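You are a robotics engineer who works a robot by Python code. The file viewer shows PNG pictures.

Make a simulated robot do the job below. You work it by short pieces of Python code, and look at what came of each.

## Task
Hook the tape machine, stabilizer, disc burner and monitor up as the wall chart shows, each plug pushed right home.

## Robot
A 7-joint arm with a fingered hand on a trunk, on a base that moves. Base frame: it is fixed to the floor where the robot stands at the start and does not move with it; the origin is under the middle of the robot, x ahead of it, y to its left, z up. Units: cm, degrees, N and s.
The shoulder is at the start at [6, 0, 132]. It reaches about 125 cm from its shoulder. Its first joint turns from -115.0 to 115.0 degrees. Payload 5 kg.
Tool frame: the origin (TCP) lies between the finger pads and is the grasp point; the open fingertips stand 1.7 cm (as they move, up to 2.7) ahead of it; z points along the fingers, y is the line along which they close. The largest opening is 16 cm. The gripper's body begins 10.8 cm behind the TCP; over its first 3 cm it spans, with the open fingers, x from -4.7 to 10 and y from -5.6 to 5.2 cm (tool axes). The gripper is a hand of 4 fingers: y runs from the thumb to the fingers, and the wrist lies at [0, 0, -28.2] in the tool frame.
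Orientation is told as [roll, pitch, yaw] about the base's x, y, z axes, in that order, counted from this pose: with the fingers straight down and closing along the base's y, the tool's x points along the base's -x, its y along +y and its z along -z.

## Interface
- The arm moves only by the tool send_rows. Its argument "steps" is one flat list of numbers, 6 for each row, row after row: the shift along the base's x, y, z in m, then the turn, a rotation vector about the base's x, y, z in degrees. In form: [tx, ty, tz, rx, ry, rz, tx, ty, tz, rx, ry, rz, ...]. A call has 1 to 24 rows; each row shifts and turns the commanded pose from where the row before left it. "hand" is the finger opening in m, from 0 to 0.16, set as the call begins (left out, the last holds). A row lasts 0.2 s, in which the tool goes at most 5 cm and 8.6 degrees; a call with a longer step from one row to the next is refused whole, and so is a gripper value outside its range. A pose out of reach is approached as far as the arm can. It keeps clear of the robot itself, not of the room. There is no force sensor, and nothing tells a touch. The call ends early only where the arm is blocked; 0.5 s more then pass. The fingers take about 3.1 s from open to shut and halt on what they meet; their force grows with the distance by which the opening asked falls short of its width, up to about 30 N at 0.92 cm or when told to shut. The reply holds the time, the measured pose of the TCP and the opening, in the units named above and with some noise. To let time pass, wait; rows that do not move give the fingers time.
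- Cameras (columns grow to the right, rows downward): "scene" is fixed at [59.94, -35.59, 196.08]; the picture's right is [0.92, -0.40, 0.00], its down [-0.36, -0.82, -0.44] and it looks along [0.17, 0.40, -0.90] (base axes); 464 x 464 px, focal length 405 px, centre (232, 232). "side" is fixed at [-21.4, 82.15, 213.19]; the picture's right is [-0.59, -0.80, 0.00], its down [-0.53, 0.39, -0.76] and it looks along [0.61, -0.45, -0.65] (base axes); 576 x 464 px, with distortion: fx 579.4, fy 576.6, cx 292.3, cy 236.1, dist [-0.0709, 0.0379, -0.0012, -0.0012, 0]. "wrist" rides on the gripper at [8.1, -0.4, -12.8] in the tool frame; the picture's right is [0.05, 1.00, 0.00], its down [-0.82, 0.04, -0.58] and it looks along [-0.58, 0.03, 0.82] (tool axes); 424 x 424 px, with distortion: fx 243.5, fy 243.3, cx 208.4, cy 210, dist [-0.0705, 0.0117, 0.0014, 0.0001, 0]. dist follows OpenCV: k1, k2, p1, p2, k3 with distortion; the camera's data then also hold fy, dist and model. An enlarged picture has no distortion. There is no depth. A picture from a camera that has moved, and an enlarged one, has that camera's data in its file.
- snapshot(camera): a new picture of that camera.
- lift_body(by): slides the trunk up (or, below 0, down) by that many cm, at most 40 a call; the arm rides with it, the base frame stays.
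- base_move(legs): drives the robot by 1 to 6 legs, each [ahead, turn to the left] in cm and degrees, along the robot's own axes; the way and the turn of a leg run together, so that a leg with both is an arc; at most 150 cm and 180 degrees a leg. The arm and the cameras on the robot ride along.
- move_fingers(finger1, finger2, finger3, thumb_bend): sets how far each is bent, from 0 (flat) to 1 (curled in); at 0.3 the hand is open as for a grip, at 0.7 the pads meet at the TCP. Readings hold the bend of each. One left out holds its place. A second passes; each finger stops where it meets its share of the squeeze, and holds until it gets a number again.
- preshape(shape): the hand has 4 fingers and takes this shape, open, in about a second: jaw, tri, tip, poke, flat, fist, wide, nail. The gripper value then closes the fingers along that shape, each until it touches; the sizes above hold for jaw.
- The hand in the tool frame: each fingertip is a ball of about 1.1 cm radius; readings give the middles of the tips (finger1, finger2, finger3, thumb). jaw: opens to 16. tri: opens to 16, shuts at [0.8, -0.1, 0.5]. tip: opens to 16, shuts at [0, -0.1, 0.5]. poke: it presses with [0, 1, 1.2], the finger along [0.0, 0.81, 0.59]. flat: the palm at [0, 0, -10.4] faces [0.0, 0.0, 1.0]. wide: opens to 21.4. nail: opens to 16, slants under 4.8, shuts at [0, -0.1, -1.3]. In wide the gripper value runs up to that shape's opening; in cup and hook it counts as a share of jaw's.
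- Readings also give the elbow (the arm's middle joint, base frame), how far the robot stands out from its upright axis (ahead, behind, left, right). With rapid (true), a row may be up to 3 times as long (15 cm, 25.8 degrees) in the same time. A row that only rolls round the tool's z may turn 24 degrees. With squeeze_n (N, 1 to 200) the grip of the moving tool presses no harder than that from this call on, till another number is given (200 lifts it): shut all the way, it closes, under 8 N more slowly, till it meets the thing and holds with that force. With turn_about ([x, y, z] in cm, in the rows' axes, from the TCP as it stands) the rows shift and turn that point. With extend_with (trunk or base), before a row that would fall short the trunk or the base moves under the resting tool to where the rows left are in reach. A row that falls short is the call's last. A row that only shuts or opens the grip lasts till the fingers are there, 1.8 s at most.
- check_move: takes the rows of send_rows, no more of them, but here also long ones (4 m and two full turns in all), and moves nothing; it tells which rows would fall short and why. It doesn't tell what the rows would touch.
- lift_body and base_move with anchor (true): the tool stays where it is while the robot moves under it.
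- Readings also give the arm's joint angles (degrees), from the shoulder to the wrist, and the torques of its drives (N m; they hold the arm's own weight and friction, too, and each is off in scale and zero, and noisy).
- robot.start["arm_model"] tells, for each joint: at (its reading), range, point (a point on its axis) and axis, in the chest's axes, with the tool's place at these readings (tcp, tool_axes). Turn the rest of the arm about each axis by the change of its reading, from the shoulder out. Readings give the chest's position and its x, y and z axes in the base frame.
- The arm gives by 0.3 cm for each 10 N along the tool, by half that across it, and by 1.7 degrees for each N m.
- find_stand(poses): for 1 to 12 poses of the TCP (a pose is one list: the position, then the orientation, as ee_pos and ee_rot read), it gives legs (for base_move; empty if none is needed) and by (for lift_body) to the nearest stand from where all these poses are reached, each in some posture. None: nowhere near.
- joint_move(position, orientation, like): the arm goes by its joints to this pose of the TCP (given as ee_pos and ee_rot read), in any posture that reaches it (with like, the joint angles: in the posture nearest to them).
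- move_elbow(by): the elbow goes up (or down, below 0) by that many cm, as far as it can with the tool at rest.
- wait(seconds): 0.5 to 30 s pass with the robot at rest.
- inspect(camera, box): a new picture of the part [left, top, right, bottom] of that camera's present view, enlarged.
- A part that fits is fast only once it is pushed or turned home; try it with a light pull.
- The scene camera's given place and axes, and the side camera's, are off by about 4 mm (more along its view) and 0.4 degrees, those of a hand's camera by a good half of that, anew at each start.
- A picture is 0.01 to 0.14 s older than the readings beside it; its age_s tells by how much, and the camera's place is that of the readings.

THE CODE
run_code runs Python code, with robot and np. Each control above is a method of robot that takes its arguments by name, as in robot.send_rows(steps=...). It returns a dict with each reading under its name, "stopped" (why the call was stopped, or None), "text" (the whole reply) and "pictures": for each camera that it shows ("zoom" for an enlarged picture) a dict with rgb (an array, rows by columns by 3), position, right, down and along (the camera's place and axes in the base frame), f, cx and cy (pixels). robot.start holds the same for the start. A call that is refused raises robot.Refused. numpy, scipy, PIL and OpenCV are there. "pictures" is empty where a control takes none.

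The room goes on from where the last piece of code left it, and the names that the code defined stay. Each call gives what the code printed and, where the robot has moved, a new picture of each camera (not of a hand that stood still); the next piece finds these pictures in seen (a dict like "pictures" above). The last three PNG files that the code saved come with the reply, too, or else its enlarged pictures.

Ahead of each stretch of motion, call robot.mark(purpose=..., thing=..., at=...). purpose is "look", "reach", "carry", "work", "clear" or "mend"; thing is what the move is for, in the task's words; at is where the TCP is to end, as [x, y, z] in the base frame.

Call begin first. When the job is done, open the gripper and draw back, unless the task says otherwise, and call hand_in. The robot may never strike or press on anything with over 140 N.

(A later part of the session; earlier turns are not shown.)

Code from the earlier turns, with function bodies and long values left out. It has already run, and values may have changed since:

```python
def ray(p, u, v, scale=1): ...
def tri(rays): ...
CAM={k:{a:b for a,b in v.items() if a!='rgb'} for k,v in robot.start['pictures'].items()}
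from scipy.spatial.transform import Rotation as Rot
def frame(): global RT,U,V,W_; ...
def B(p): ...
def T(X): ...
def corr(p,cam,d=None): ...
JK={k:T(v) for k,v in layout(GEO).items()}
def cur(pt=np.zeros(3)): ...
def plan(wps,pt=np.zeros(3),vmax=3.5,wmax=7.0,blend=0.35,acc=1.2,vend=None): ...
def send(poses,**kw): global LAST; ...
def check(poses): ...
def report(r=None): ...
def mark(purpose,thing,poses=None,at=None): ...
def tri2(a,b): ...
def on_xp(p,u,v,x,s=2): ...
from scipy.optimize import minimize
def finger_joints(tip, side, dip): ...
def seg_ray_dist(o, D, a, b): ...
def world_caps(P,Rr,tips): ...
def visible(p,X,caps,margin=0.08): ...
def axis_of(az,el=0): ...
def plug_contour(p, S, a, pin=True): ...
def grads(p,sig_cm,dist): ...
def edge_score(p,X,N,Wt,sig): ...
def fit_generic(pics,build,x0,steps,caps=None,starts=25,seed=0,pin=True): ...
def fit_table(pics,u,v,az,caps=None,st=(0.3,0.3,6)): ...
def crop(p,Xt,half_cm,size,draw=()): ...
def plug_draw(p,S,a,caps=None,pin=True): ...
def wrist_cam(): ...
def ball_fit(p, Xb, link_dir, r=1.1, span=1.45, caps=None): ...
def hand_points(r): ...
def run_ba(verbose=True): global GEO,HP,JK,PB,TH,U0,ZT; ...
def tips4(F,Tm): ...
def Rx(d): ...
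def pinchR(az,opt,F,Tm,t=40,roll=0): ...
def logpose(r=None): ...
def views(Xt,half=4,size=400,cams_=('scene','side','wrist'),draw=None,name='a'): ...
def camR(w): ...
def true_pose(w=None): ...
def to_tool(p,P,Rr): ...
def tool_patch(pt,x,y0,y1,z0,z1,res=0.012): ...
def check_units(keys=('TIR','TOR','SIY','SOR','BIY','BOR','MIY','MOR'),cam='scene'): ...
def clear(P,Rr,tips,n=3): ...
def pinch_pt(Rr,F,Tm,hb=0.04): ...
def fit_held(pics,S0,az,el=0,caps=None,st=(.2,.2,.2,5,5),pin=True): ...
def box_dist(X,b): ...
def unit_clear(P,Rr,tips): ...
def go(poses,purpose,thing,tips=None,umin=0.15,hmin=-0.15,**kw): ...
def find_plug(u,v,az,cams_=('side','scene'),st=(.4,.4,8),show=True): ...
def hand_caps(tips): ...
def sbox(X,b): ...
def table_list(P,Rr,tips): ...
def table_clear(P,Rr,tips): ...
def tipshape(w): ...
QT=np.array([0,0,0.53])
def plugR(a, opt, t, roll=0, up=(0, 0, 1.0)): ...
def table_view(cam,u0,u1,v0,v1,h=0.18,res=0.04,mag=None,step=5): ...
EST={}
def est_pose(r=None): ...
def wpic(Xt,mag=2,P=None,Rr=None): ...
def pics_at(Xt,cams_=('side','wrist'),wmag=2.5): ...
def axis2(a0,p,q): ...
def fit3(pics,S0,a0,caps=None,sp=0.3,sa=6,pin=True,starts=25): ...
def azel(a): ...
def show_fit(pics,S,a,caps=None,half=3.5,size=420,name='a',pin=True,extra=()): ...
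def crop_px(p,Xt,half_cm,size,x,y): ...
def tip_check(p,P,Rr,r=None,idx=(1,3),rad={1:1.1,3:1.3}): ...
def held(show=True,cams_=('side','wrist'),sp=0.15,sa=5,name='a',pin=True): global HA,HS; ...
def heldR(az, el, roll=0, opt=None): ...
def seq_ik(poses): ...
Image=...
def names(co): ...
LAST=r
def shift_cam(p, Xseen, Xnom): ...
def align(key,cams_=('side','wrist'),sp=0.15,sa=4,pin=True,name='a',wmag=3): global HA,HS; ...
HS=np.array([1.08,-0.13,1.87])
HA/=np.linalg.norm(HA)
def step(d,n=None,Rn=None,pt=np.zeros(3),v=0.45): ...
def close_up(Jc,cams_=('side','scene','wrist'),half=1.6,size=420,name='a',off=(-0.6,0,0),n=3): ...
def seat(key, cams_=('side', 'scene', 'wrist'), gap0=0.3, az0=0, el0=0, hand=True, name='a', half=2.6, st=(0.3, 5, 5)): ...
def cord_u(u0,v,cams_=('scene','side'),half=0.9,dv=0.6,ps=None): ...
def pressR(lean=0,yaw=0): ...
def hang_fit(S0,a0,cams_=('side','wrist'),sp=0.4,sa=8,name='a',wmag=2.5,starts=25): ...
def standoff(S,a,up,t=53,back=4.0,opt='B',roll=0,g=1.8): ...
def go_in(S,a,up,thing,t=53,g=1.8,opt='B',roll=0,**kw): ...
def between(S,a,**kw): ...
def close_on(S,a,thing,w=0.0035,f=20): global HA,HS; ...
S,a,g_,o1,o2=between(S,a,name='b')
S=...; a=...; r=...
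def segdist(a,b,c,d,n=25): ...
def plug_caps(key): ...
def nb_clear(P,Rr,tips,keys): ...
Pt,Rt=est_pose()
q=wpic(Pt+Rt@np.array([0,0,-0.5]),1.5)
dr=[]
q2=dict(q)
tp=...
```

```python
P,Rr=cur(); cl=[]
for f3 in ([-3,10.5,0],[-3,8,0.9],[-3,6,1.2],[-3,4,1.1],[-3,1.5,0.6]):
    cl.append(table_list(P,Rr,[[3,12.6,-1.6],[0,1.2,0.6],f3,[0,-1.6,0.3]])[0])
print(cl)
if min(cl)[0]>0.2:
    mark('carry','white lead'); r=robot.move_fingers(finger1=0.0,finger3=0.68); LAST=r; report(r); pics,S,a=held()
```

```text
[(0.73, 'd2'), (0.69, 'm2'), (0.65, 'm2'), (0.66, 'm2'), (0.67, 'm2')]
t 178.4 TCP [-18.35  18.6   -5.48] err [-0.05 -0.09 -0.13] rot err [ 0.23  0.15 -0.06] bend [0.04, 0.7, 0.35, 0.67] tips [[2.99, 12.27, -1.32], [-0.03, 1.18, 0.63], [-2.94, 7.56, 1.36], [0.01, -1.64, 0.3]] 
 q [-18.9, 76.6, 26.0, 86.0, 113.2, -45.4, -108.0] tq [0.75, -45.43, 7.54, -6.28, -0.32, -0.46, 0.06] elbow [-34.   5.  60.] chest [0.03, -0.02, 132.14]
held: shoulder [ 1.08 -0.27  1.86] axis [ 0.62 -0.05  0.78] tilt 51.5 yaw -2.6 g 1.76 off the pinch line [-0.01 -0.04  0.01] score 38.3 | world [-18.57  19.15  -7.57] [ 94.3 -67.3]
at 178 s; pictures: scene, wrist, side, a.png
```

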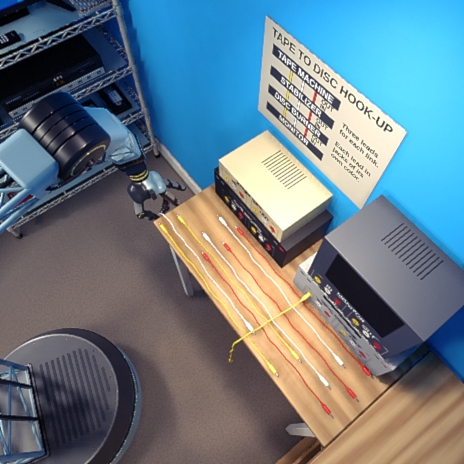

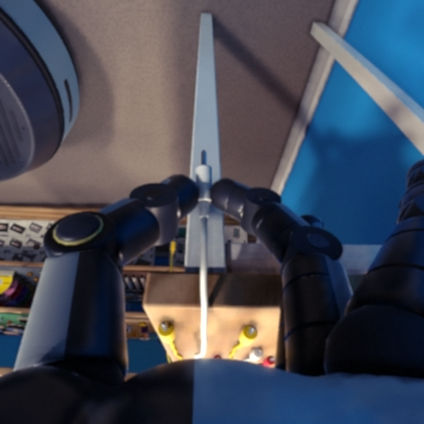

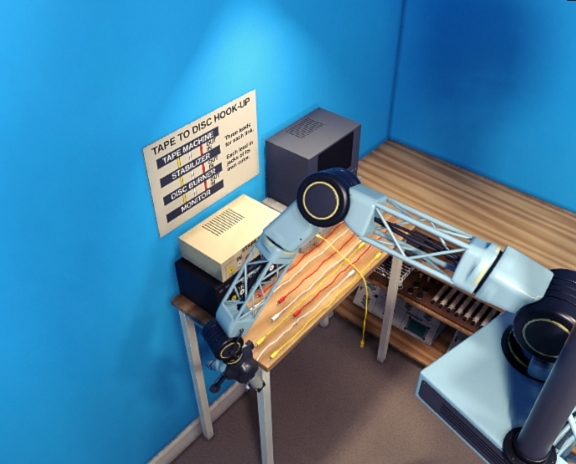

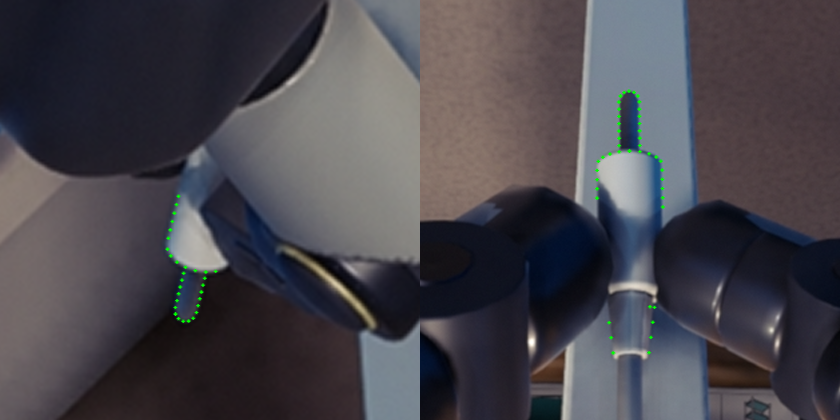

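```python
r=robot.move_fingers(finger1=0.0,finger3=0.68); LAST=r; report(r); pics,S,a=held()
cs=corr(CAM['side'],'side'); cc=corr(CAM['scene'],'scene')
X,e=tri([ray(cs,362.5,345),ray(cc,230.5,359)]); print(T(X),e)
```

```text
t 179.4 TCP [-18.35  18.6   -5.48] err [-0.05 -0.09 -0.13] rot err [ 0.23  0.15 -0.06] bend [0.0, 0.7, 0.41, 0.67] tips [[3.02, 12.6, -1.55], [-0.03, 1.18, 0.63], [-3.07, 6.34, 1.81], [0.01, -1.64, 0.3]] 
 q [-18.9, 76.6, 26.0, 86.0, 113.2, -45.4, -108.0] tq [0.91, -45.22, 7.71, -6.05, -0.23, -0.46, 0.04] elbow [-34.   5.  60.] chest [0.03, -0.02, 132.14]
held: shoulder [ 1.08 -0.27  1.85] axis [ 0.63 -0.05  0.78] tilt 51.2 yaw -2.7 g 1.76 off the pinch line [-0.02 -0.04  0.01] score 38.8 | world [-18.58  19.15  -7.57] [ 94.3 -67. ]
[-25.61 -30.86 -30.95] [0.34, 0.34]
at 179 s; pictures: scene, wrist, side, a.png
```

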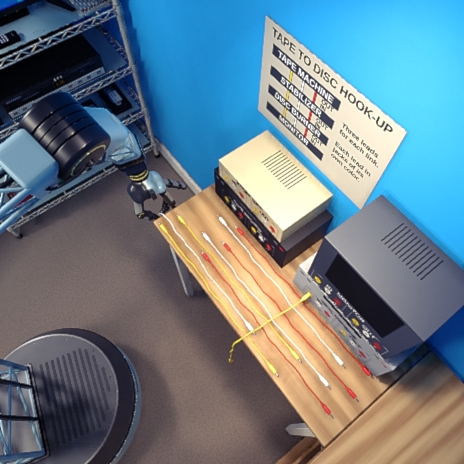

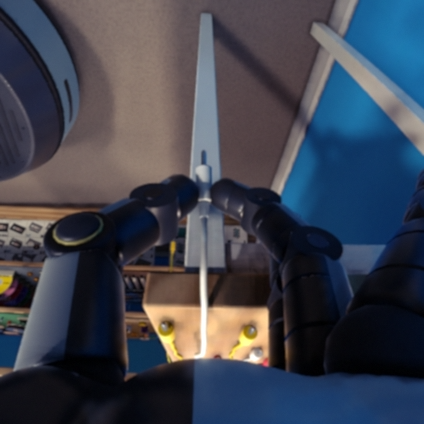

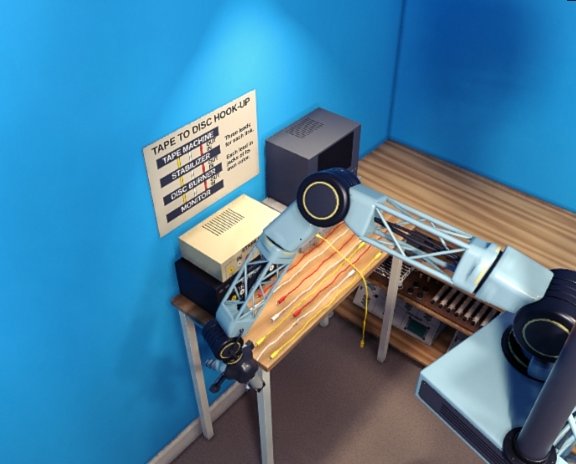

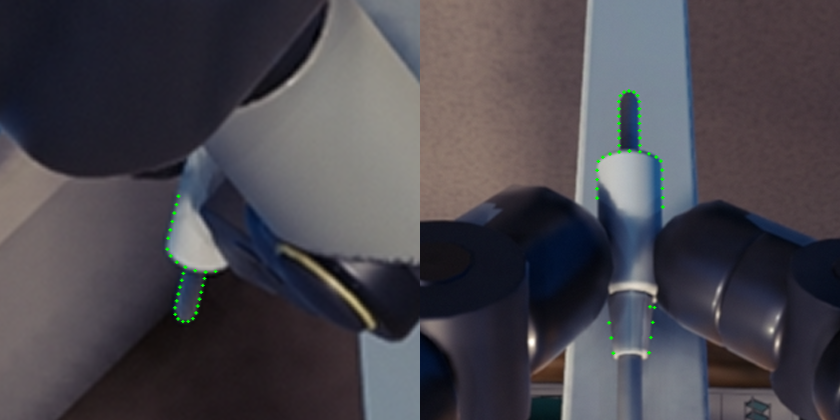

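```python
wps=[((-18.4,21,5),heldR(90,-45)),((-18,21,31),heldR(72,-8)),((-12,-10,54),heldR(25,0)),((-22,-35,57),heldR(0,0)),((-21,-38,22),heldR(0,0)),((-10,-38.2,11),heldR(0,0,-15))]
poses=plan(wps,pt=QT,vmax=3.8,wmax=7,acc=0.8)
qs=seq_ik(poses); print(max(q[1] for q in qs)); print([q[0] for q in qs[::6]]); print(check(poses))
r=go(poses,'carry','white lead to the disc burner IN'); report(r)
pics,S,a=held(cams_=('side','scene','wrist'))
```

```text
0.0
[array([ -18.,   76.,   27.,   87.,  113.,  -45., -108.]), array([   7.,   64.,   46.,  104.,  124.,  -30., -117.]), array([  36.,   58.,   69.,  117.,  136.,  -18., -117.]), array([  58.,   45.,   77.,  120.,  145.,  -12., -106.]), array([  80.,   36.,   83.,  120.,  151.,  -11., -100.]), array([  80.,   37.,   65.,  124.,  149.,    2., -101.]), array([  62.,   55.,   40.,  119.,  148.,   20., -111.]), array([  62.,   79.,   50.,   98.,  141.,    5., -109.])]
every row is in reach
fingertips at the last pose, as now bent (base frame): [[81.8, -11.5, 137.9], [76.2, -1.3, 134.9], [77.7, -6.1, 131.5], [74.7, 1.1, 135.2]]
rows 43 least clearance (8.8, 'd3-burner') (0.55, 'd2')
t 188.8 TCP [-10.43 -38.53  11.13] err [-0.01 -0.24 -0.2 ] rot err [-0.08 -0.22  0.35] bend [0.0, 0.72, 0.42, 0.68] tips [[3.01, 12.57, -1.72], [0.05, 0.58, 0.31], [-2.96, 5.81, 1.75], [0.01, -1.3, 0.23]] 
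 q [60.9, 78.8, 48.2, 97.9, 127.4, 6.1, -93.9] tq [0.59, -41.55, 15.2, -3.25, -0.13, 1.72, -0.07] elbow [-67. -48.  59.] chest [0.0, 0.04, 132.0]
held: shoulder [1.18 0.07 1.97] axis [ 0.42 -0.4   0.82] tilt 63.0 yaw -23.3 g 1.73 off the pinch line [0.46 1.07 0.28] score 14.6 | world [ -8.18 -38.57  10.84] [23.6 -3.7]
at 189 s; pictures: scene, wrist, side, a.png
```

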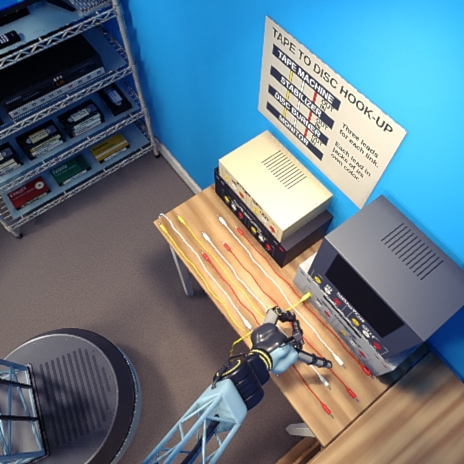

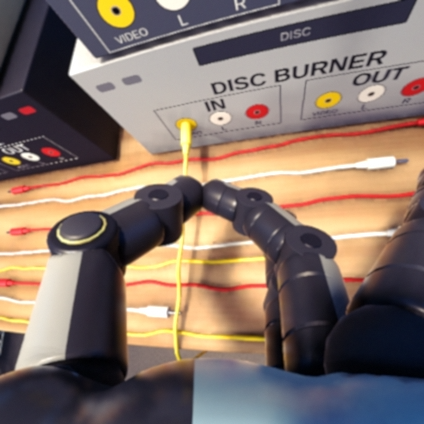

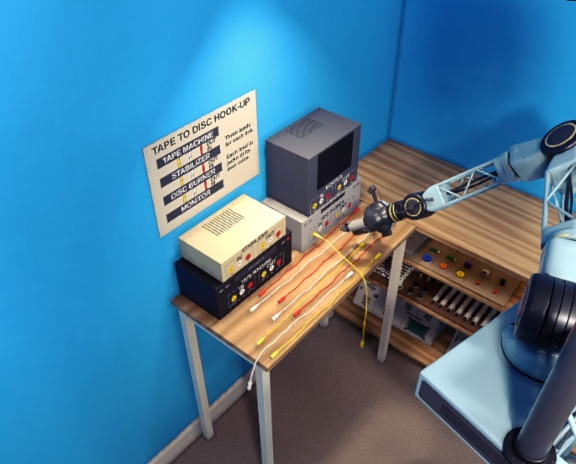

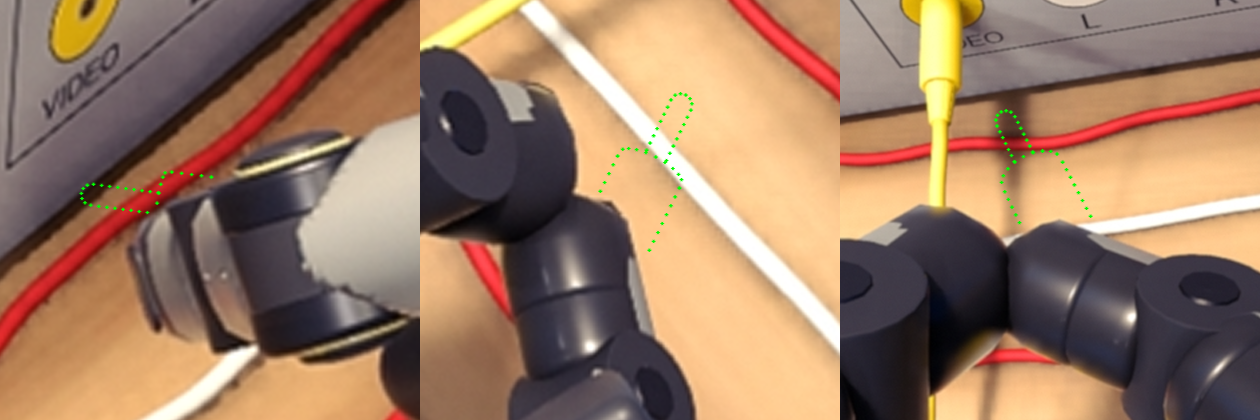

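```python
HS=np.array([1.08,-0.2,1.85]); HA=np.array([0.625,-0.05,0.78]); HA/=np.linalg.norm(HA)
S,a=hang_fit([-18.3,19.15,-7.7],axis_of(88,-68),cams_=('side','scene'),sp=0.7,sa=7,starts=60)
print(find_plug(-18.25,-32.4,-90,cams_=('scene','wrist') if False else ('scene','side'),st=(0.5,1.0,8)))
im=table_view('scene',-26,2,-66,24,res=0.08); Image.fromarray(im).save('c.png') if not isinstance(im,Image.Image) else im.save('c.png')
print(LAST['text'])
```

```text
plug: shoulder [-18.42  18.65  -8.75] az,el [ 92.9 -72.6] score 48.1
plug [-18.53 -31.15 -91.16] 61.8
(array([-18.53, -31.15,   0.58]), array([-0.02, -1.  ,  0.  ]), np.float64(-91.16208787925292))
clock: 188.8
ee_pos: [85.2, -18.74, 91.23]
ee_rot: [-27.4, 47.2, 170.6]
grip_width: 12.88
shape: fingers
bend: [0.0, 0.72, 0.42, 0.68]
fingertips: [[3.01, 12.57, -1.72], [0.05, 0.58, 0.31], [-2.96, 5.81, 1.75], [0.01, -1.3, 0.23]]
joint angles: [60.9, 78.8, 48.2, 97.9, 127.4, 6.1, -93.9]
joint torques: [0.59, -41.55, 15.2, -3.25, -0.13, 1.72, -0.07]
elbow: [32.9, -41.7, 138.96]
joints allow a turn about the tool's z of: [300.0, -180.0]
trunk travel left (down, up): [-67.4, 31.6]
robot x, y, heading: [0.05, 0.01, 0.2]
stands out: [90.1, 31.0, 35.0, 50.9]
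chest position: [0.0, 0.04, 132.0]
chest axes: [[1.0, 0.0, -0.0003], [0.0, 1.0, -0.0001], [0.0003, 0.0001, 1.0]]
at 189 s; pictures: a.png, b.png, c.png
```

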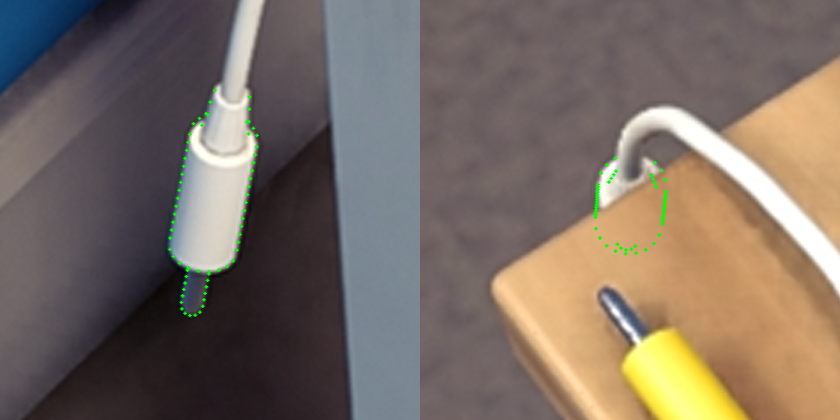

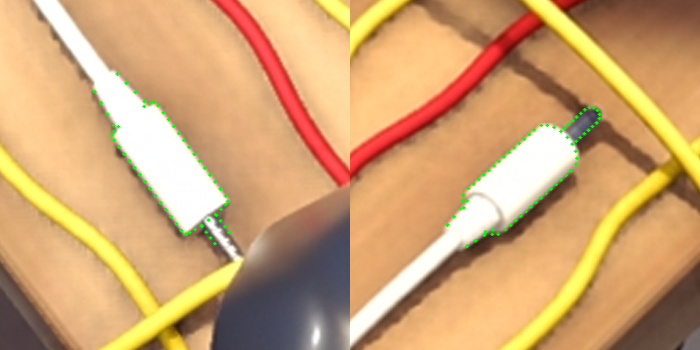

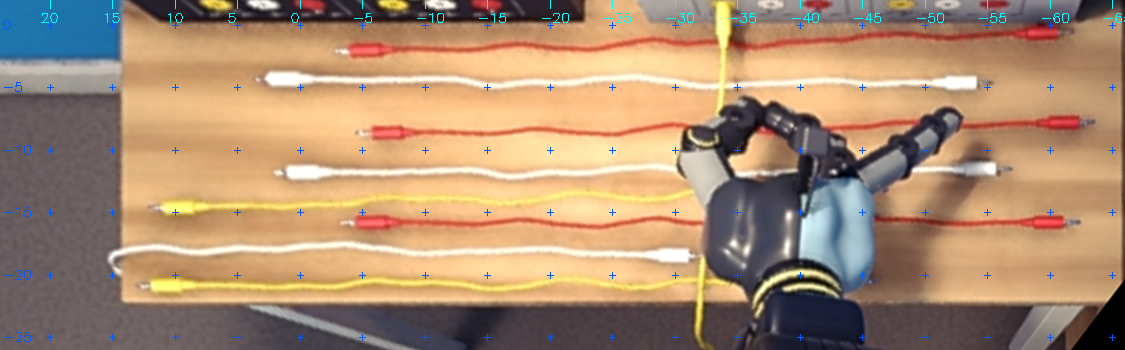

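```python
Sg=np.array([-18.42,18.65,-8.75]); ag=axis_of(91,-72.6)
Pg,Rg=standoff(Sg,ag,(0,1,0),opt='A')
P,Rr=cur(QT)
Rmid=Rot.from_euler('z',-45,degrees=True).as_matrix()@pressR(10)
poses=plan([((-17,-12,16),Rmid),(Pg+[0,1.5,9],Rg),(Pg,Rg)],pt=QT,vmax=4.0,wmax=7.5,acc=0.9)
qs=seq_ik(poses); print(max(q[1] for q in qs)); print([q[0] for q in qs[::5]],qs[-1]); print(check(poses))
r=go(poses,'mend','white plug',tips=tipshape(2.6),hand=0.026,squeeze_n=200); report(r)
S,a=hang_fit(Sg,ag,sp=0.3,sa=4,starts=40)
```

```text
0.0
[array([ 58.,  75.,  45., 100., 132.,   9., -93.]), array([ 14.,  50.,   8., 112., 164.,   9., -67.]), array([-21.,  48.,  -7., 109., 164., -18., -19.]), array([-42.,  58., -10.,  98., 164., -30.,  26.]), array([-45.,  71.,  -8.,  85., 164., -35.,  42.])] (array([-45.,  71.,  -9.,  85., 164., -35.,  42.]), np.float64(0.0))
every row is in reach
fingertips at the last pose, as now bent (base frame): [[51.9, 30.6, 79.9], [63.1, 35.5, 77.0], [57.3, 36.5, 74.6], [64.9, 36.0, 77.1]]
rows 22 least clearance (8.77, 'd3-burner') (3.82, 'd3')
t 194.1 TCP [-18.48  19.53  -2.8 ] err [-0.09 -0.1  -0.04] rot err [-0.2  -0.13  0.03] bend [0.02, 0.63, 0.01, 0.63] tips [[3.01, 12.43, -1.48], [0.01, 2.32, 0.53], [-3.11, 12.5, -1.5], [0.0, -2.66, 0.39]] 
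 q [-35.3, 71.1, 5.4, 85.0, 141.5, -39.1, 56.9] tq [0.45, -46.25, 1.18, -8.12, -0.41, -0.58, 0.01] elbow [-38.  17.  64.] chest [-0.03, 0.1, 131.82]
plug: shoulder [-18.41  18.37  -8.43] az,el [ 92.7 -82. ] score 28.8
at 194 s; pictures: scene, wrist, side, a.png
```

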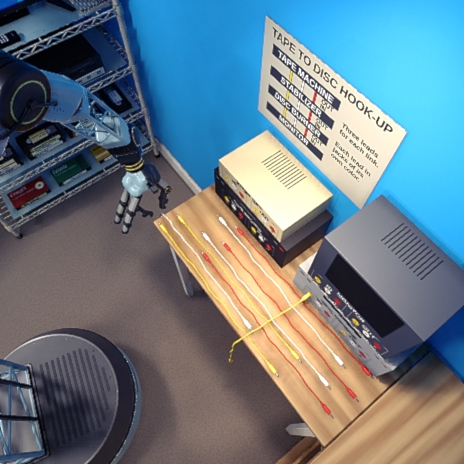

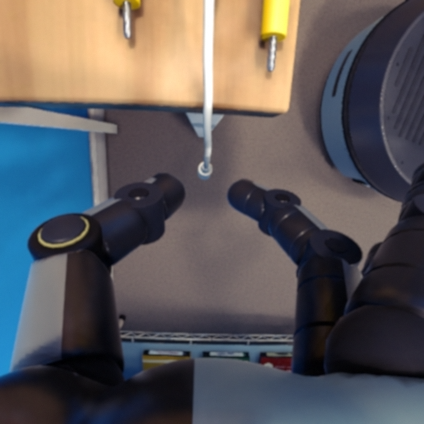

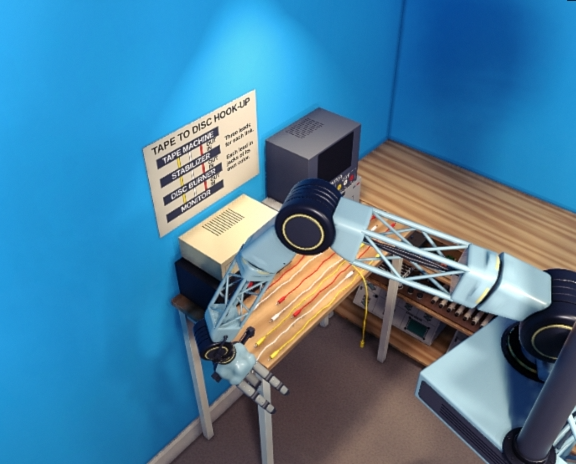

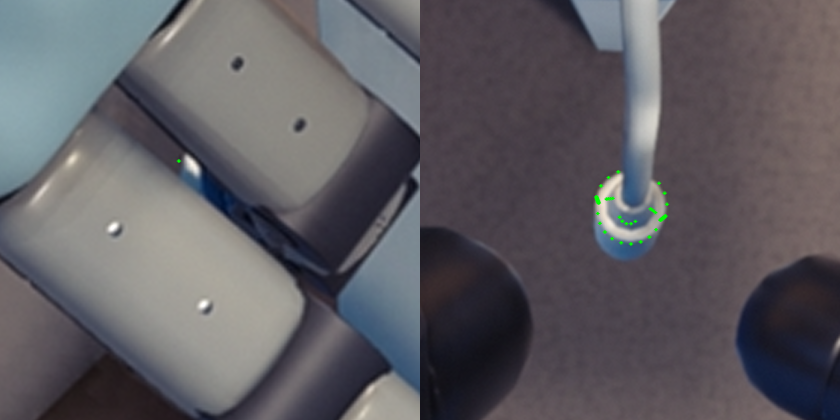

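```python
Pt,Rt=est_pose(); q=wpic(Sg-ag,4)
def rim(S,a,s,r,n=28):
    e1=np.cross(a,[1.,0,0]) if abs(a[0])<0.8 else np.cross(a,[0,0,1.]); e1/=np.linalg.norm(e1); e2=np.cross(a,e1)
    return B(np.array([S+s*a+r*(np.cos(t)*e1+np.sin(t)*e2) for t in np.linspace(0,2*np.pi,n,endpoint=False)]))
def rims(S,a): return [(rim(S,a,0,0.545),(255,0,0)),(rim(S,a,-2.34,0.545),(0,255,0)),(rim(S,a,-3.34,0.27,14),(255,0,255))]
Image.fromarray(crop(q,Sg-ag,1.6,640,rims(Sg,ag))).save('a.png')
```

```text
at 194 s; pictures: a.png
```

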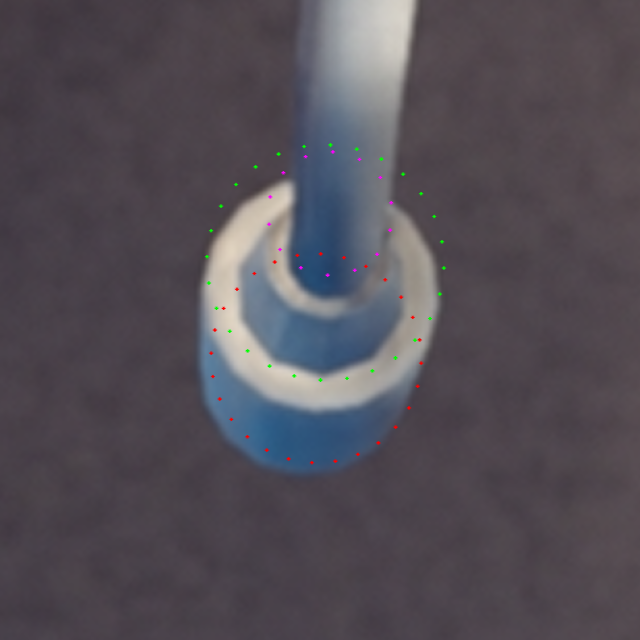

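```python
def rim_contour(p,S,a):
    o=T(p['position']); d=(S-2.34*a)-o; d/=np.linalg.norm(d)
    e1=np.cross(a,[1.,0,0]) if abs(a[0])<0.8 else np.cross(a,[0,0,1.]); e1/=np.linalg.norm(e1); e2=np.cross(a,e1)
    X=[];N=[];Wt=[]
    def hidden(x,s,r):   # behind the disc of radius r at s
        dd=x-o; t=((S+s*a-o)@a)/(dd@a); return np.linalg.norm(o+t*dd-(S+s*a))<r
    for t in np.linspace(0,2*np.pi,32,endpoint=False):
        n=np.cos(t)*e1+np.sin(t)*e2; nn=n-(n@d)*d; nn/=np.linalg.norm(nn)
        x=S-2.34*a+0.545*n; X.append(x); N.append(nn); Wt.append(0 if hidden(x,-3.34,0.33) or hidden(x,-4.2,0.25) else 1)
        x=S+0.545*n; X.append(x); N.append(nn); Wt.append(0 if hidden(x,-2.34,0.6) else 1)
        x=S-3.34*a+0.27*n; X.append(x); N.append(nn); Wt.append(0.4)
    return B(np.array(X)),np.array(N)@RT.T,np.array(Wt,float)
def rim_fit(S0,a0,name='a',sp=0.15,sa=3,mag=4):
    S0=np.array(S0,float); a0=np.array(a0,float); Pt,Rt=est_pose(); caps=world_caps(Pt,Rt,LAST['fingertips']); q=wpic(S0-a0,mag)
    C0=S0-2.34*a0; d=C0-T(q['position']); d/=np.linalg.norm(d); e1=np.cross(d,Rt[:,1]); e1/=np.linalg.norm(e1); e2=np.cross(d,e1)
    def build(z): a=axis2(a0,z[2]*sa,z[3]*sa); return C0+sp*(z[0]*e1+z[1]*e2)+2.34*a,a
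    vis=visible(q,rim_contour(q,S0,a0)[0],caps)
    def sc(z,sig):
        X,N,Wt=rim_contour(q,*build(z)); return -edge_score(q,X,N,Wt*vis,sig)+0.3*(z@z)
    rng=np.random.default_rng(0); zs=np.vstack([np.zeros(4),rng.normal(size=(120,4))*0.8]); v=[sc(z,0.05) for z in zs]; best=[]
    for i in np.argsort(v)[:3]:
        s=minimize(sc,zs[i],args=(0.03,),method='Nelder-Mead',options=dict(initial_simplex=zs[i]+np.vstack([np.zeros(4),0.3*np.eye(4)]),xatol=0.02,fatol=0.02)); best.append((s.fun,s.x))
    f,z=min(best,key=lambda t:t[0]); S,a=build(z)
    print('rims: shoulder',S,'az,el',azel(a),'score',round(-f,1)); Image.fromarray(crop(q,S-a,2.2,500,rims(S,a))).save(name+'.png'); return S,a
def in_pinch(S,a):
    Pt,Rt=EST['P'],EST['R']; s=Rt.T@(S-Pt); at=Rt.T@a
    g=(s-QT)@at; off=s-g*at-QT; nrm=np.cross([0,1,0],at); nrm/=np.linalg.norm(nrm)
    print('g %.2f  across %.2f  along the pinch %.2f  tilt %.1f'%(g,off@nrm,off[1],np.degrees(np.arctan2(at[2],abs(at[0]))))); return g,off@nrm,off[1]
S,a=rim_fit(Sg,ag,name='b')
r=go_in(S,a,(0,1,0),'white plug',opt='A'); report(r)
S,a=rim_fit(S,a,sp=0.1,sa=2); in_pinch(S,a)
```

```text
rims: shoulder [-18.36  18.71  -8.76] az,el [ 86.4 -74.6] score 27.7
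rows 5 least clearance (14.3, 'p3-tape') (3.77, 'd3')
t 195.6 TCP [-18.19  18.36  -6.72] err [ 0.07 -0.2  -0.16] rot err [ 0.02 -0.12 -0.06] bend [0.02, 0.63, 0.01, 0.63] tips [[3.01, 12.43, -1.48], [0.01, 2.32, 0.53], [-3.11, 12.5, -1.5], [0.0, -2.66, 0.39]] 
 q [-37.4, 74.8, 2.4, 82.8, 141.2, -37.4, 58.9] tq [0.36, -46.39, 0.44, -7.2, -0.38, -0.64, -0.02] elbow [-38.  18.  61.] chest [0.06, 0.17, 131.67]
rims: shoulder [-18.3   18.58  -8.78] az,el [ 86.5 -74.7] score 25.3
g 1.70  across 0.04  along the pinch 0.10  tilt 53.2
at 196 s; pictures: scene, wrist, side, b.png, a.png
```

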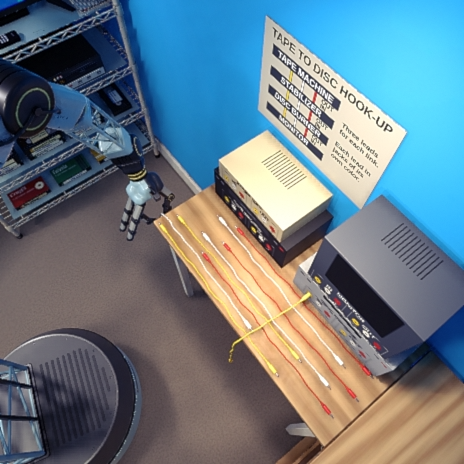

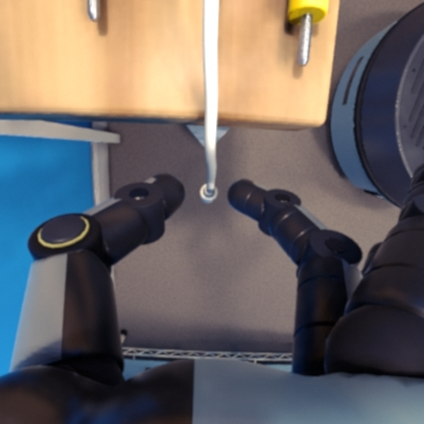

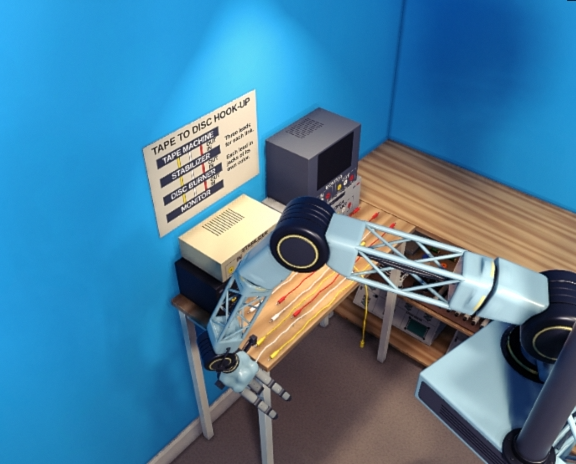

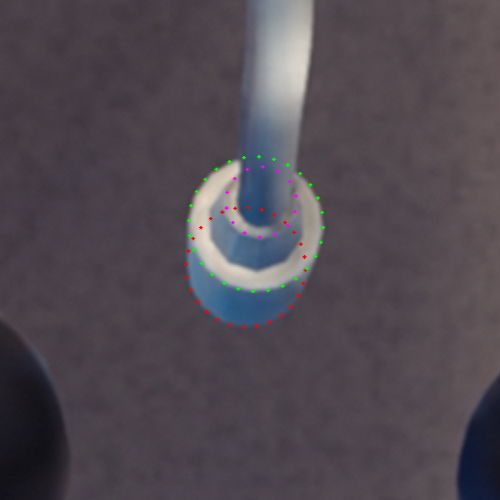

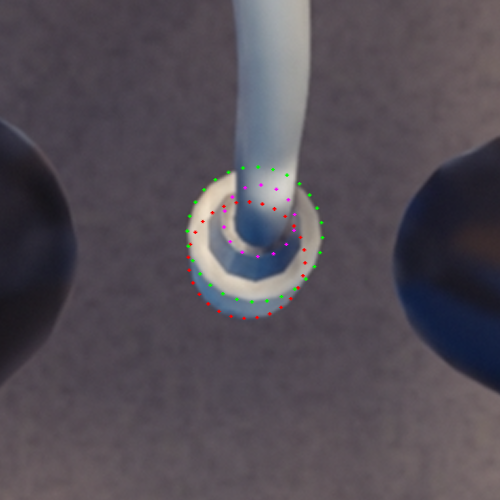

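```python
Pt,Rt=EST['P'],EST['R']; P,Rr=cur(); d=Rr@np.array([0.8,0,0.6])*0.13-0.05*a
HS=Rt.T@(S-Pt-d); HA=Rt.T@a
r=go([(P+d,Rr)]*5,'mend','white plug',hand=0.0048); report(r); print(r['grip_width'])
Pt,Rt=est_pose(); S,a=rim_fit(Pt+Rt@HS,Rt@HA,sp=0.1,sa=3); in_pinch(S,a)
```

```text
rows 5 least clearance (14.22, 'p3-tape') (3.65, 'd3')
t 197.0 TCP [-18.27  18.46  -6.6 ] err [-0.    0.04 -0.06] rot err [ 0.02 -0.12 -0.06] bend [0.09, 0.7, 0.09, 0.68] tips [[3.01, 11.58, -0.86], [0.01, 1.11, 0.49], [-3.0, 11.6, -0.78], [-0.01, -1.55, 0.32]] 
 q [-37.4, 74.7, 2.4, 83.1, 141.1, -37.3, 59.0] tq [0.82, -46.05, 0.33, -7.52, -0.32, -0.73, -0.06] elbow [-38.  18.  61.] chest [0.07, 0.17, 131.66]
0.99
rims: shoulder [-18.17  18.77  -8.67] az,el [ 84.3 -75.4] score 10.4
g 1.75  across -0.07  along the pinch -0.02  tilt 53.9
at 197 s; pictures: scene, wrist, side, a.png
```

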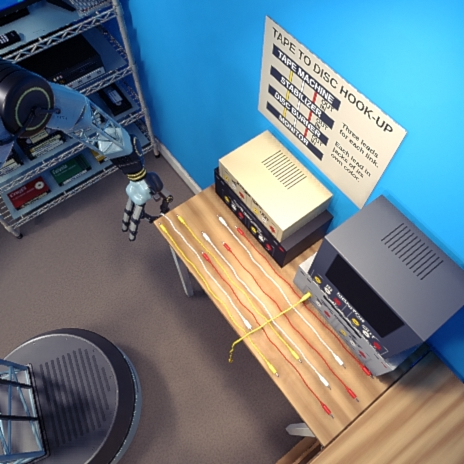

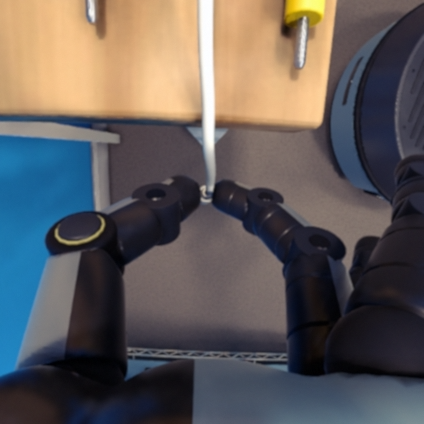

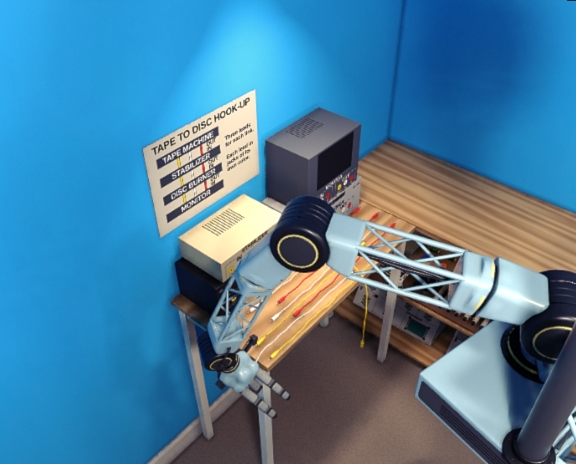

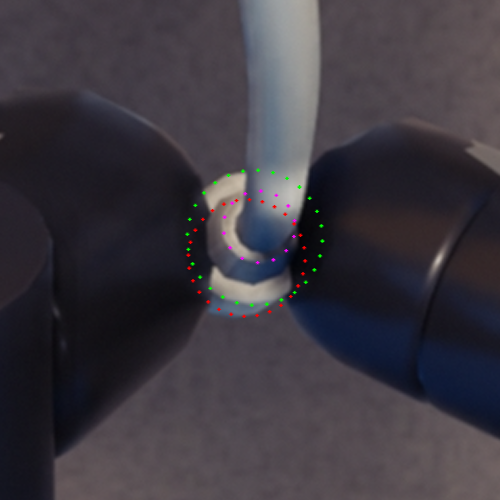

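```python
HS=EST['R'].T@(S-EST['P']); HA=EST['R'].T@a; print(HS,HA)
wps=[((-18.4,21,3),heldR(88,-55)),((-18.3,22,14),heldR(80,-25))]
poses=plan(wps,pt=QT,vmax=3.2,wmax=6,acc=0.7)
r=go(poses,'carry','white lead to the disc burner IN'); report(r); print(r['grip_width'])
pics,S,a=held(cams_=('side','scene','wrist'))
```

```text
[-1.08 -0.03  1.9 ] [-0.59 -0.01  0.81]
rows 13 least clearance (14.51, 'p3-tape') (3.56, 'd3')
t 200.1 TCP [-18.31  21.67  14.32] err [ 0.03 -0.08 -0.15] rot err [-0.23 -0.1  -0.28] bend [0.27, 0.69, 0.27, 0.68] tips [[2.99, 9.44, 0.44], [-0.02, 1.31, 0.53], [-3.09, 9.33, 0.48], [-0.01, -1.55, 0.32]] 
 q [11.5, 63.0, 45.5, 107.1, 141.1, -17.8, 44.4] tq [0.87, -38.56, 13.13, -5.54, 0.21, 0.73, -0.04] elbow [-40. -18.  72.] chest [0.01, -0.0, 132.0]
0.92
held: shoulder [-1.17 -0.1   2.01] axis [-0.64 -0.04  0.77] tilt 50.4 yaw -2.2 g 1.97 off the pinch line [0.08 0.01 0.07] score 22.8 | world [-17.91  23.65  13.18] [ 77.8 -21.6]
at 200 s; pictures: scene, wrist, side, a.png
```

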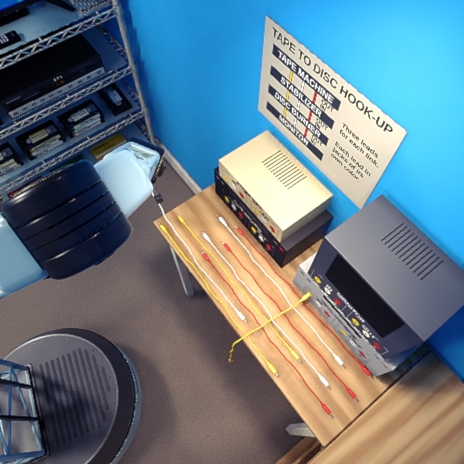

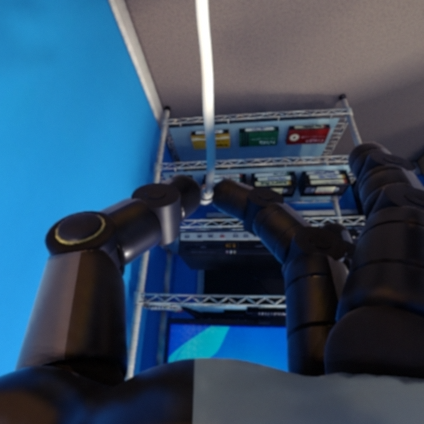

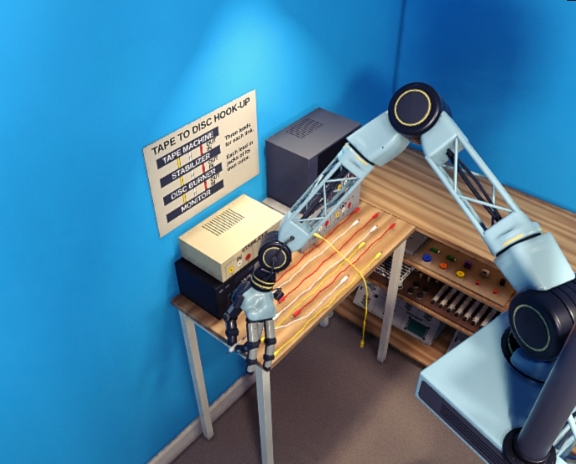

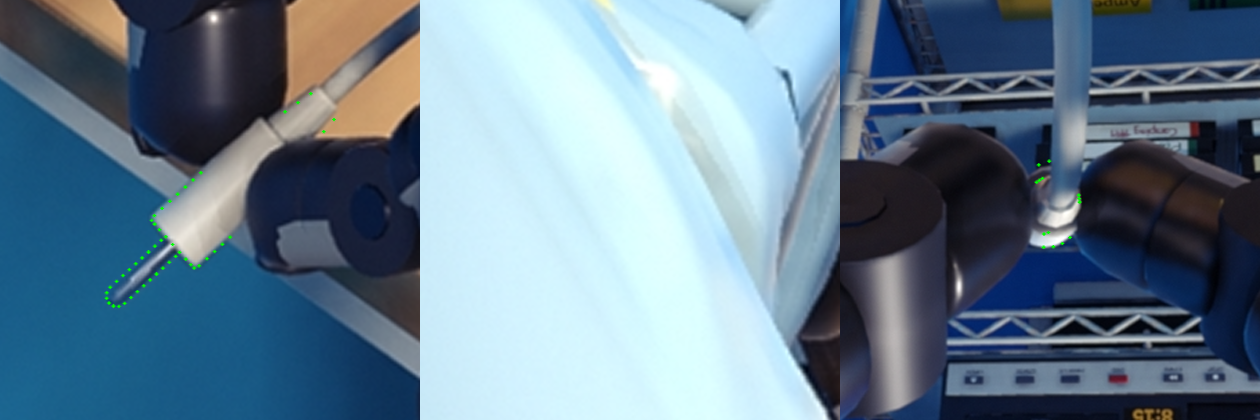

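```python
HS=np.array([-1.17,-0.1,1.98]); HA=np.array([-0.625,-0.04,0.78]); HA/=np.linalg.norm(HA)
for roll in (15,20,25,30,35):
    Rr=heldR(0,0,roll); P=JK['BIW']-Rr@HS
    print(roll,nb_clear(P,Rr,tipshape(0.6),['BIY'])[0],nb_clear(P,Rr,tipshape(2.0),['BIY'])[0],table_list(P,Rr,tipshape(2))[:2],unit_clear(P,Rr,tipshape(0.6)))
wps=[((-18,20,33),heldR(68,-8)),((-12,-8,54),heldR(25,0)),((-22,-35,57),heldR(0,0)),((-21,-38,24),heldR(0,0,10)),((-9.5,-38.2,9),heldR(0,0,28))]
poses=plan(wps,pt=QT,vmax=3.8,wmax=7,acc=0.8)
qs=seq_ik(poses); print(max(q[1] for q in qs)); print([q[0] for q in qs[::5]]); print(check(poses))
k=int(np.argmax([p[0][2] for p in poses])); print(len(poses),k)
```

```text
15 (np.float64(0.21), 'd1-BIY') (np.float64(-0.24), 'd1-BIY') [(3.26, 'd3'), (3.98, 'm3')] (0.56, 'd3-burner')
20 (np.float64(0.37), 'd1-BIY') (np.float64(-0.06), 'd1-BIY') [(3.07, 'd3'), (3.61, 'm3')] (0.56, 'd3-burner')
25 (np.float64(0.52), 'd1-BIY') (np.float64(0.11), 'd1-BIY') [(2.88, 'd3'), (3.24, 'm3')] (0.56, 'd3-burner')
30 (np.float64(0.66), 'd1-BIY') (np.float64(0.26), 'd1-BIY') [(2.7, 'd3'), (2.87, 'm3')] (0.56, 'd3-burner')
35 (np.float64(0.79), 'd1-BIY') (np.float64(0.41), 'd1-BIY') [(2.51, 'm3'), (2.53, 'd3')] (0.56, 'd3-burner')
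0.0
[array([ 12.,  63.,  46., 107., 141., -18.,  44.]), array([ 27.,  56.,  60., 116., 147., -15.,  45.]), array([ 47.,  45.,  71., 121., 155., -10.,  52.]), array([ 65.,  36.,  78., 120., 162.,  -9.,  59.]), array([ 85.,  33.,  83., 121., 164., -10.,  62.]), array([ 81.,  42.,  67., 123., 161.,  -0.,  59.]), array([ 73.,  62.,  54., 117., 155.,   7.,  54.]), array([ 68.,  88.,  58.,  95., 153.,  -6.,  51.])]
every row is in reach
fingertips at the last pose, as now bent (base frame): [[69.0, -9.7, 128.4], [73.1, -16.9, 130.9], [72.6, -8.5, 133.1], [73.7, -19.6, 131.1]]
38 20
at 200 s; pictures: scene, wrist, side
```

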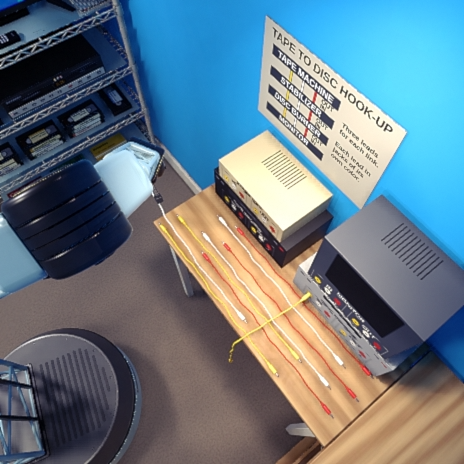

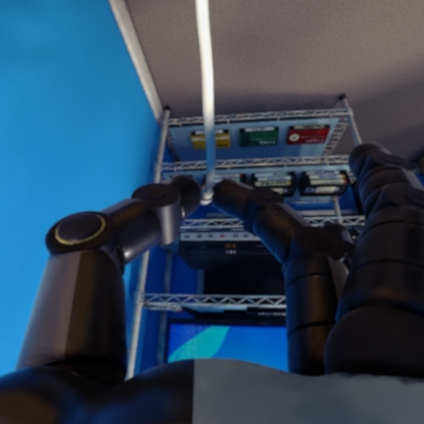

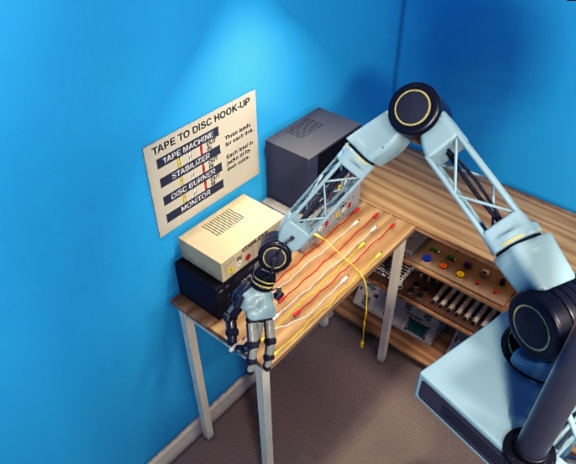

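```python
def holding(r=None):
    r=r or LAST; t=r['fingertips']; return t[1][1]-t[3][1]
def carry(poses,thing,**kw):
    tips=LAST['fingertips']
    uc=min(unit_clear(p,R_,tips) for p,R_ in poses); tc=min(table_clear(p,R_,tips) for p,R_ in poses)
    print('rows',len(poses),'least clearance',uc,tc)
    if uc[0]<0.15 or tc[0]<0: raise RuntimeError('too close: not sent')
    mark('carry',thing,poses)
    for i in range(0,len(poses),24):
        r=send(poses[i:i+24],**kw)
        if r['stopped']: raise RuntimeError('stopped')
        if holding(r)<2.45: raise RuntimeError('plug lost? tips %.2f apart'%holding(r))
    return r
Rf=heldR(0,0,30); Pf=JK['BIW']+np.array([-3.0,0,0])-Rf@HS+Rf@QT
wps=[((-18,20,33),heldR(68,-8)),((-12,-8,54),heldR(25,0)),((-22,-35,57),heldR(0,0)),((-21,-38,24),heldR(0,0,10)),(Pf+[-3,0,2.2],Rf),(Pf,Rf)]
poses=plan(wps,pt=QT,vmax=3.8,wmax=7,acc=0.8)
r=carry(poses,'white lead to the disc burner IN'); report(r)
S,a,ps=align('BIW',cams_=('side','scene'),name='b')
close_up(JK['BIW'],half=3.0,off=(-1.8,0,0),n=1)
```

```text
rows 40 least clearance (2.3, 'd2-burner') (3.11, 'd3')
t 209.3 TCP [ -5.33 -38.16   5.13] err [-0.05  0.08 -0.17] rot err [-0.07  0.26 -0.17] bend [0.27, 0.69, 0.27, 0.68] tips [[2.99, 9.44, 0.44], [-0.02, 1.31, 0.53], [-3.09, 9.33, 0.48], [-0.01, -1.55, 0.32]] 
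 q [64.9, 102.2, 68.0, 81.8, 128.5, -16.0, 67.9] tq [0.25, -41.82, 18.79, 3.16, 0.39, 1.21, 0.13] elbow [-70. -48.  39.] chest [-0.1, 0.05, 131.57]
side ring not fitted None
scene ring off [ 0.    0.   -0.03] r 1.02 share 0.6
shoulder - jack [-2.99  0.11 -0.05] tip - jack [-1.62  0.1  -0.19] az,el [-0.4 -5.8] score 34.8 | HS [-1.26 -0.07  1.99] HA [-0.56 -0.09  0.83]
at 211 s; pictures: scene, wrist, side, b.png, a.png
```

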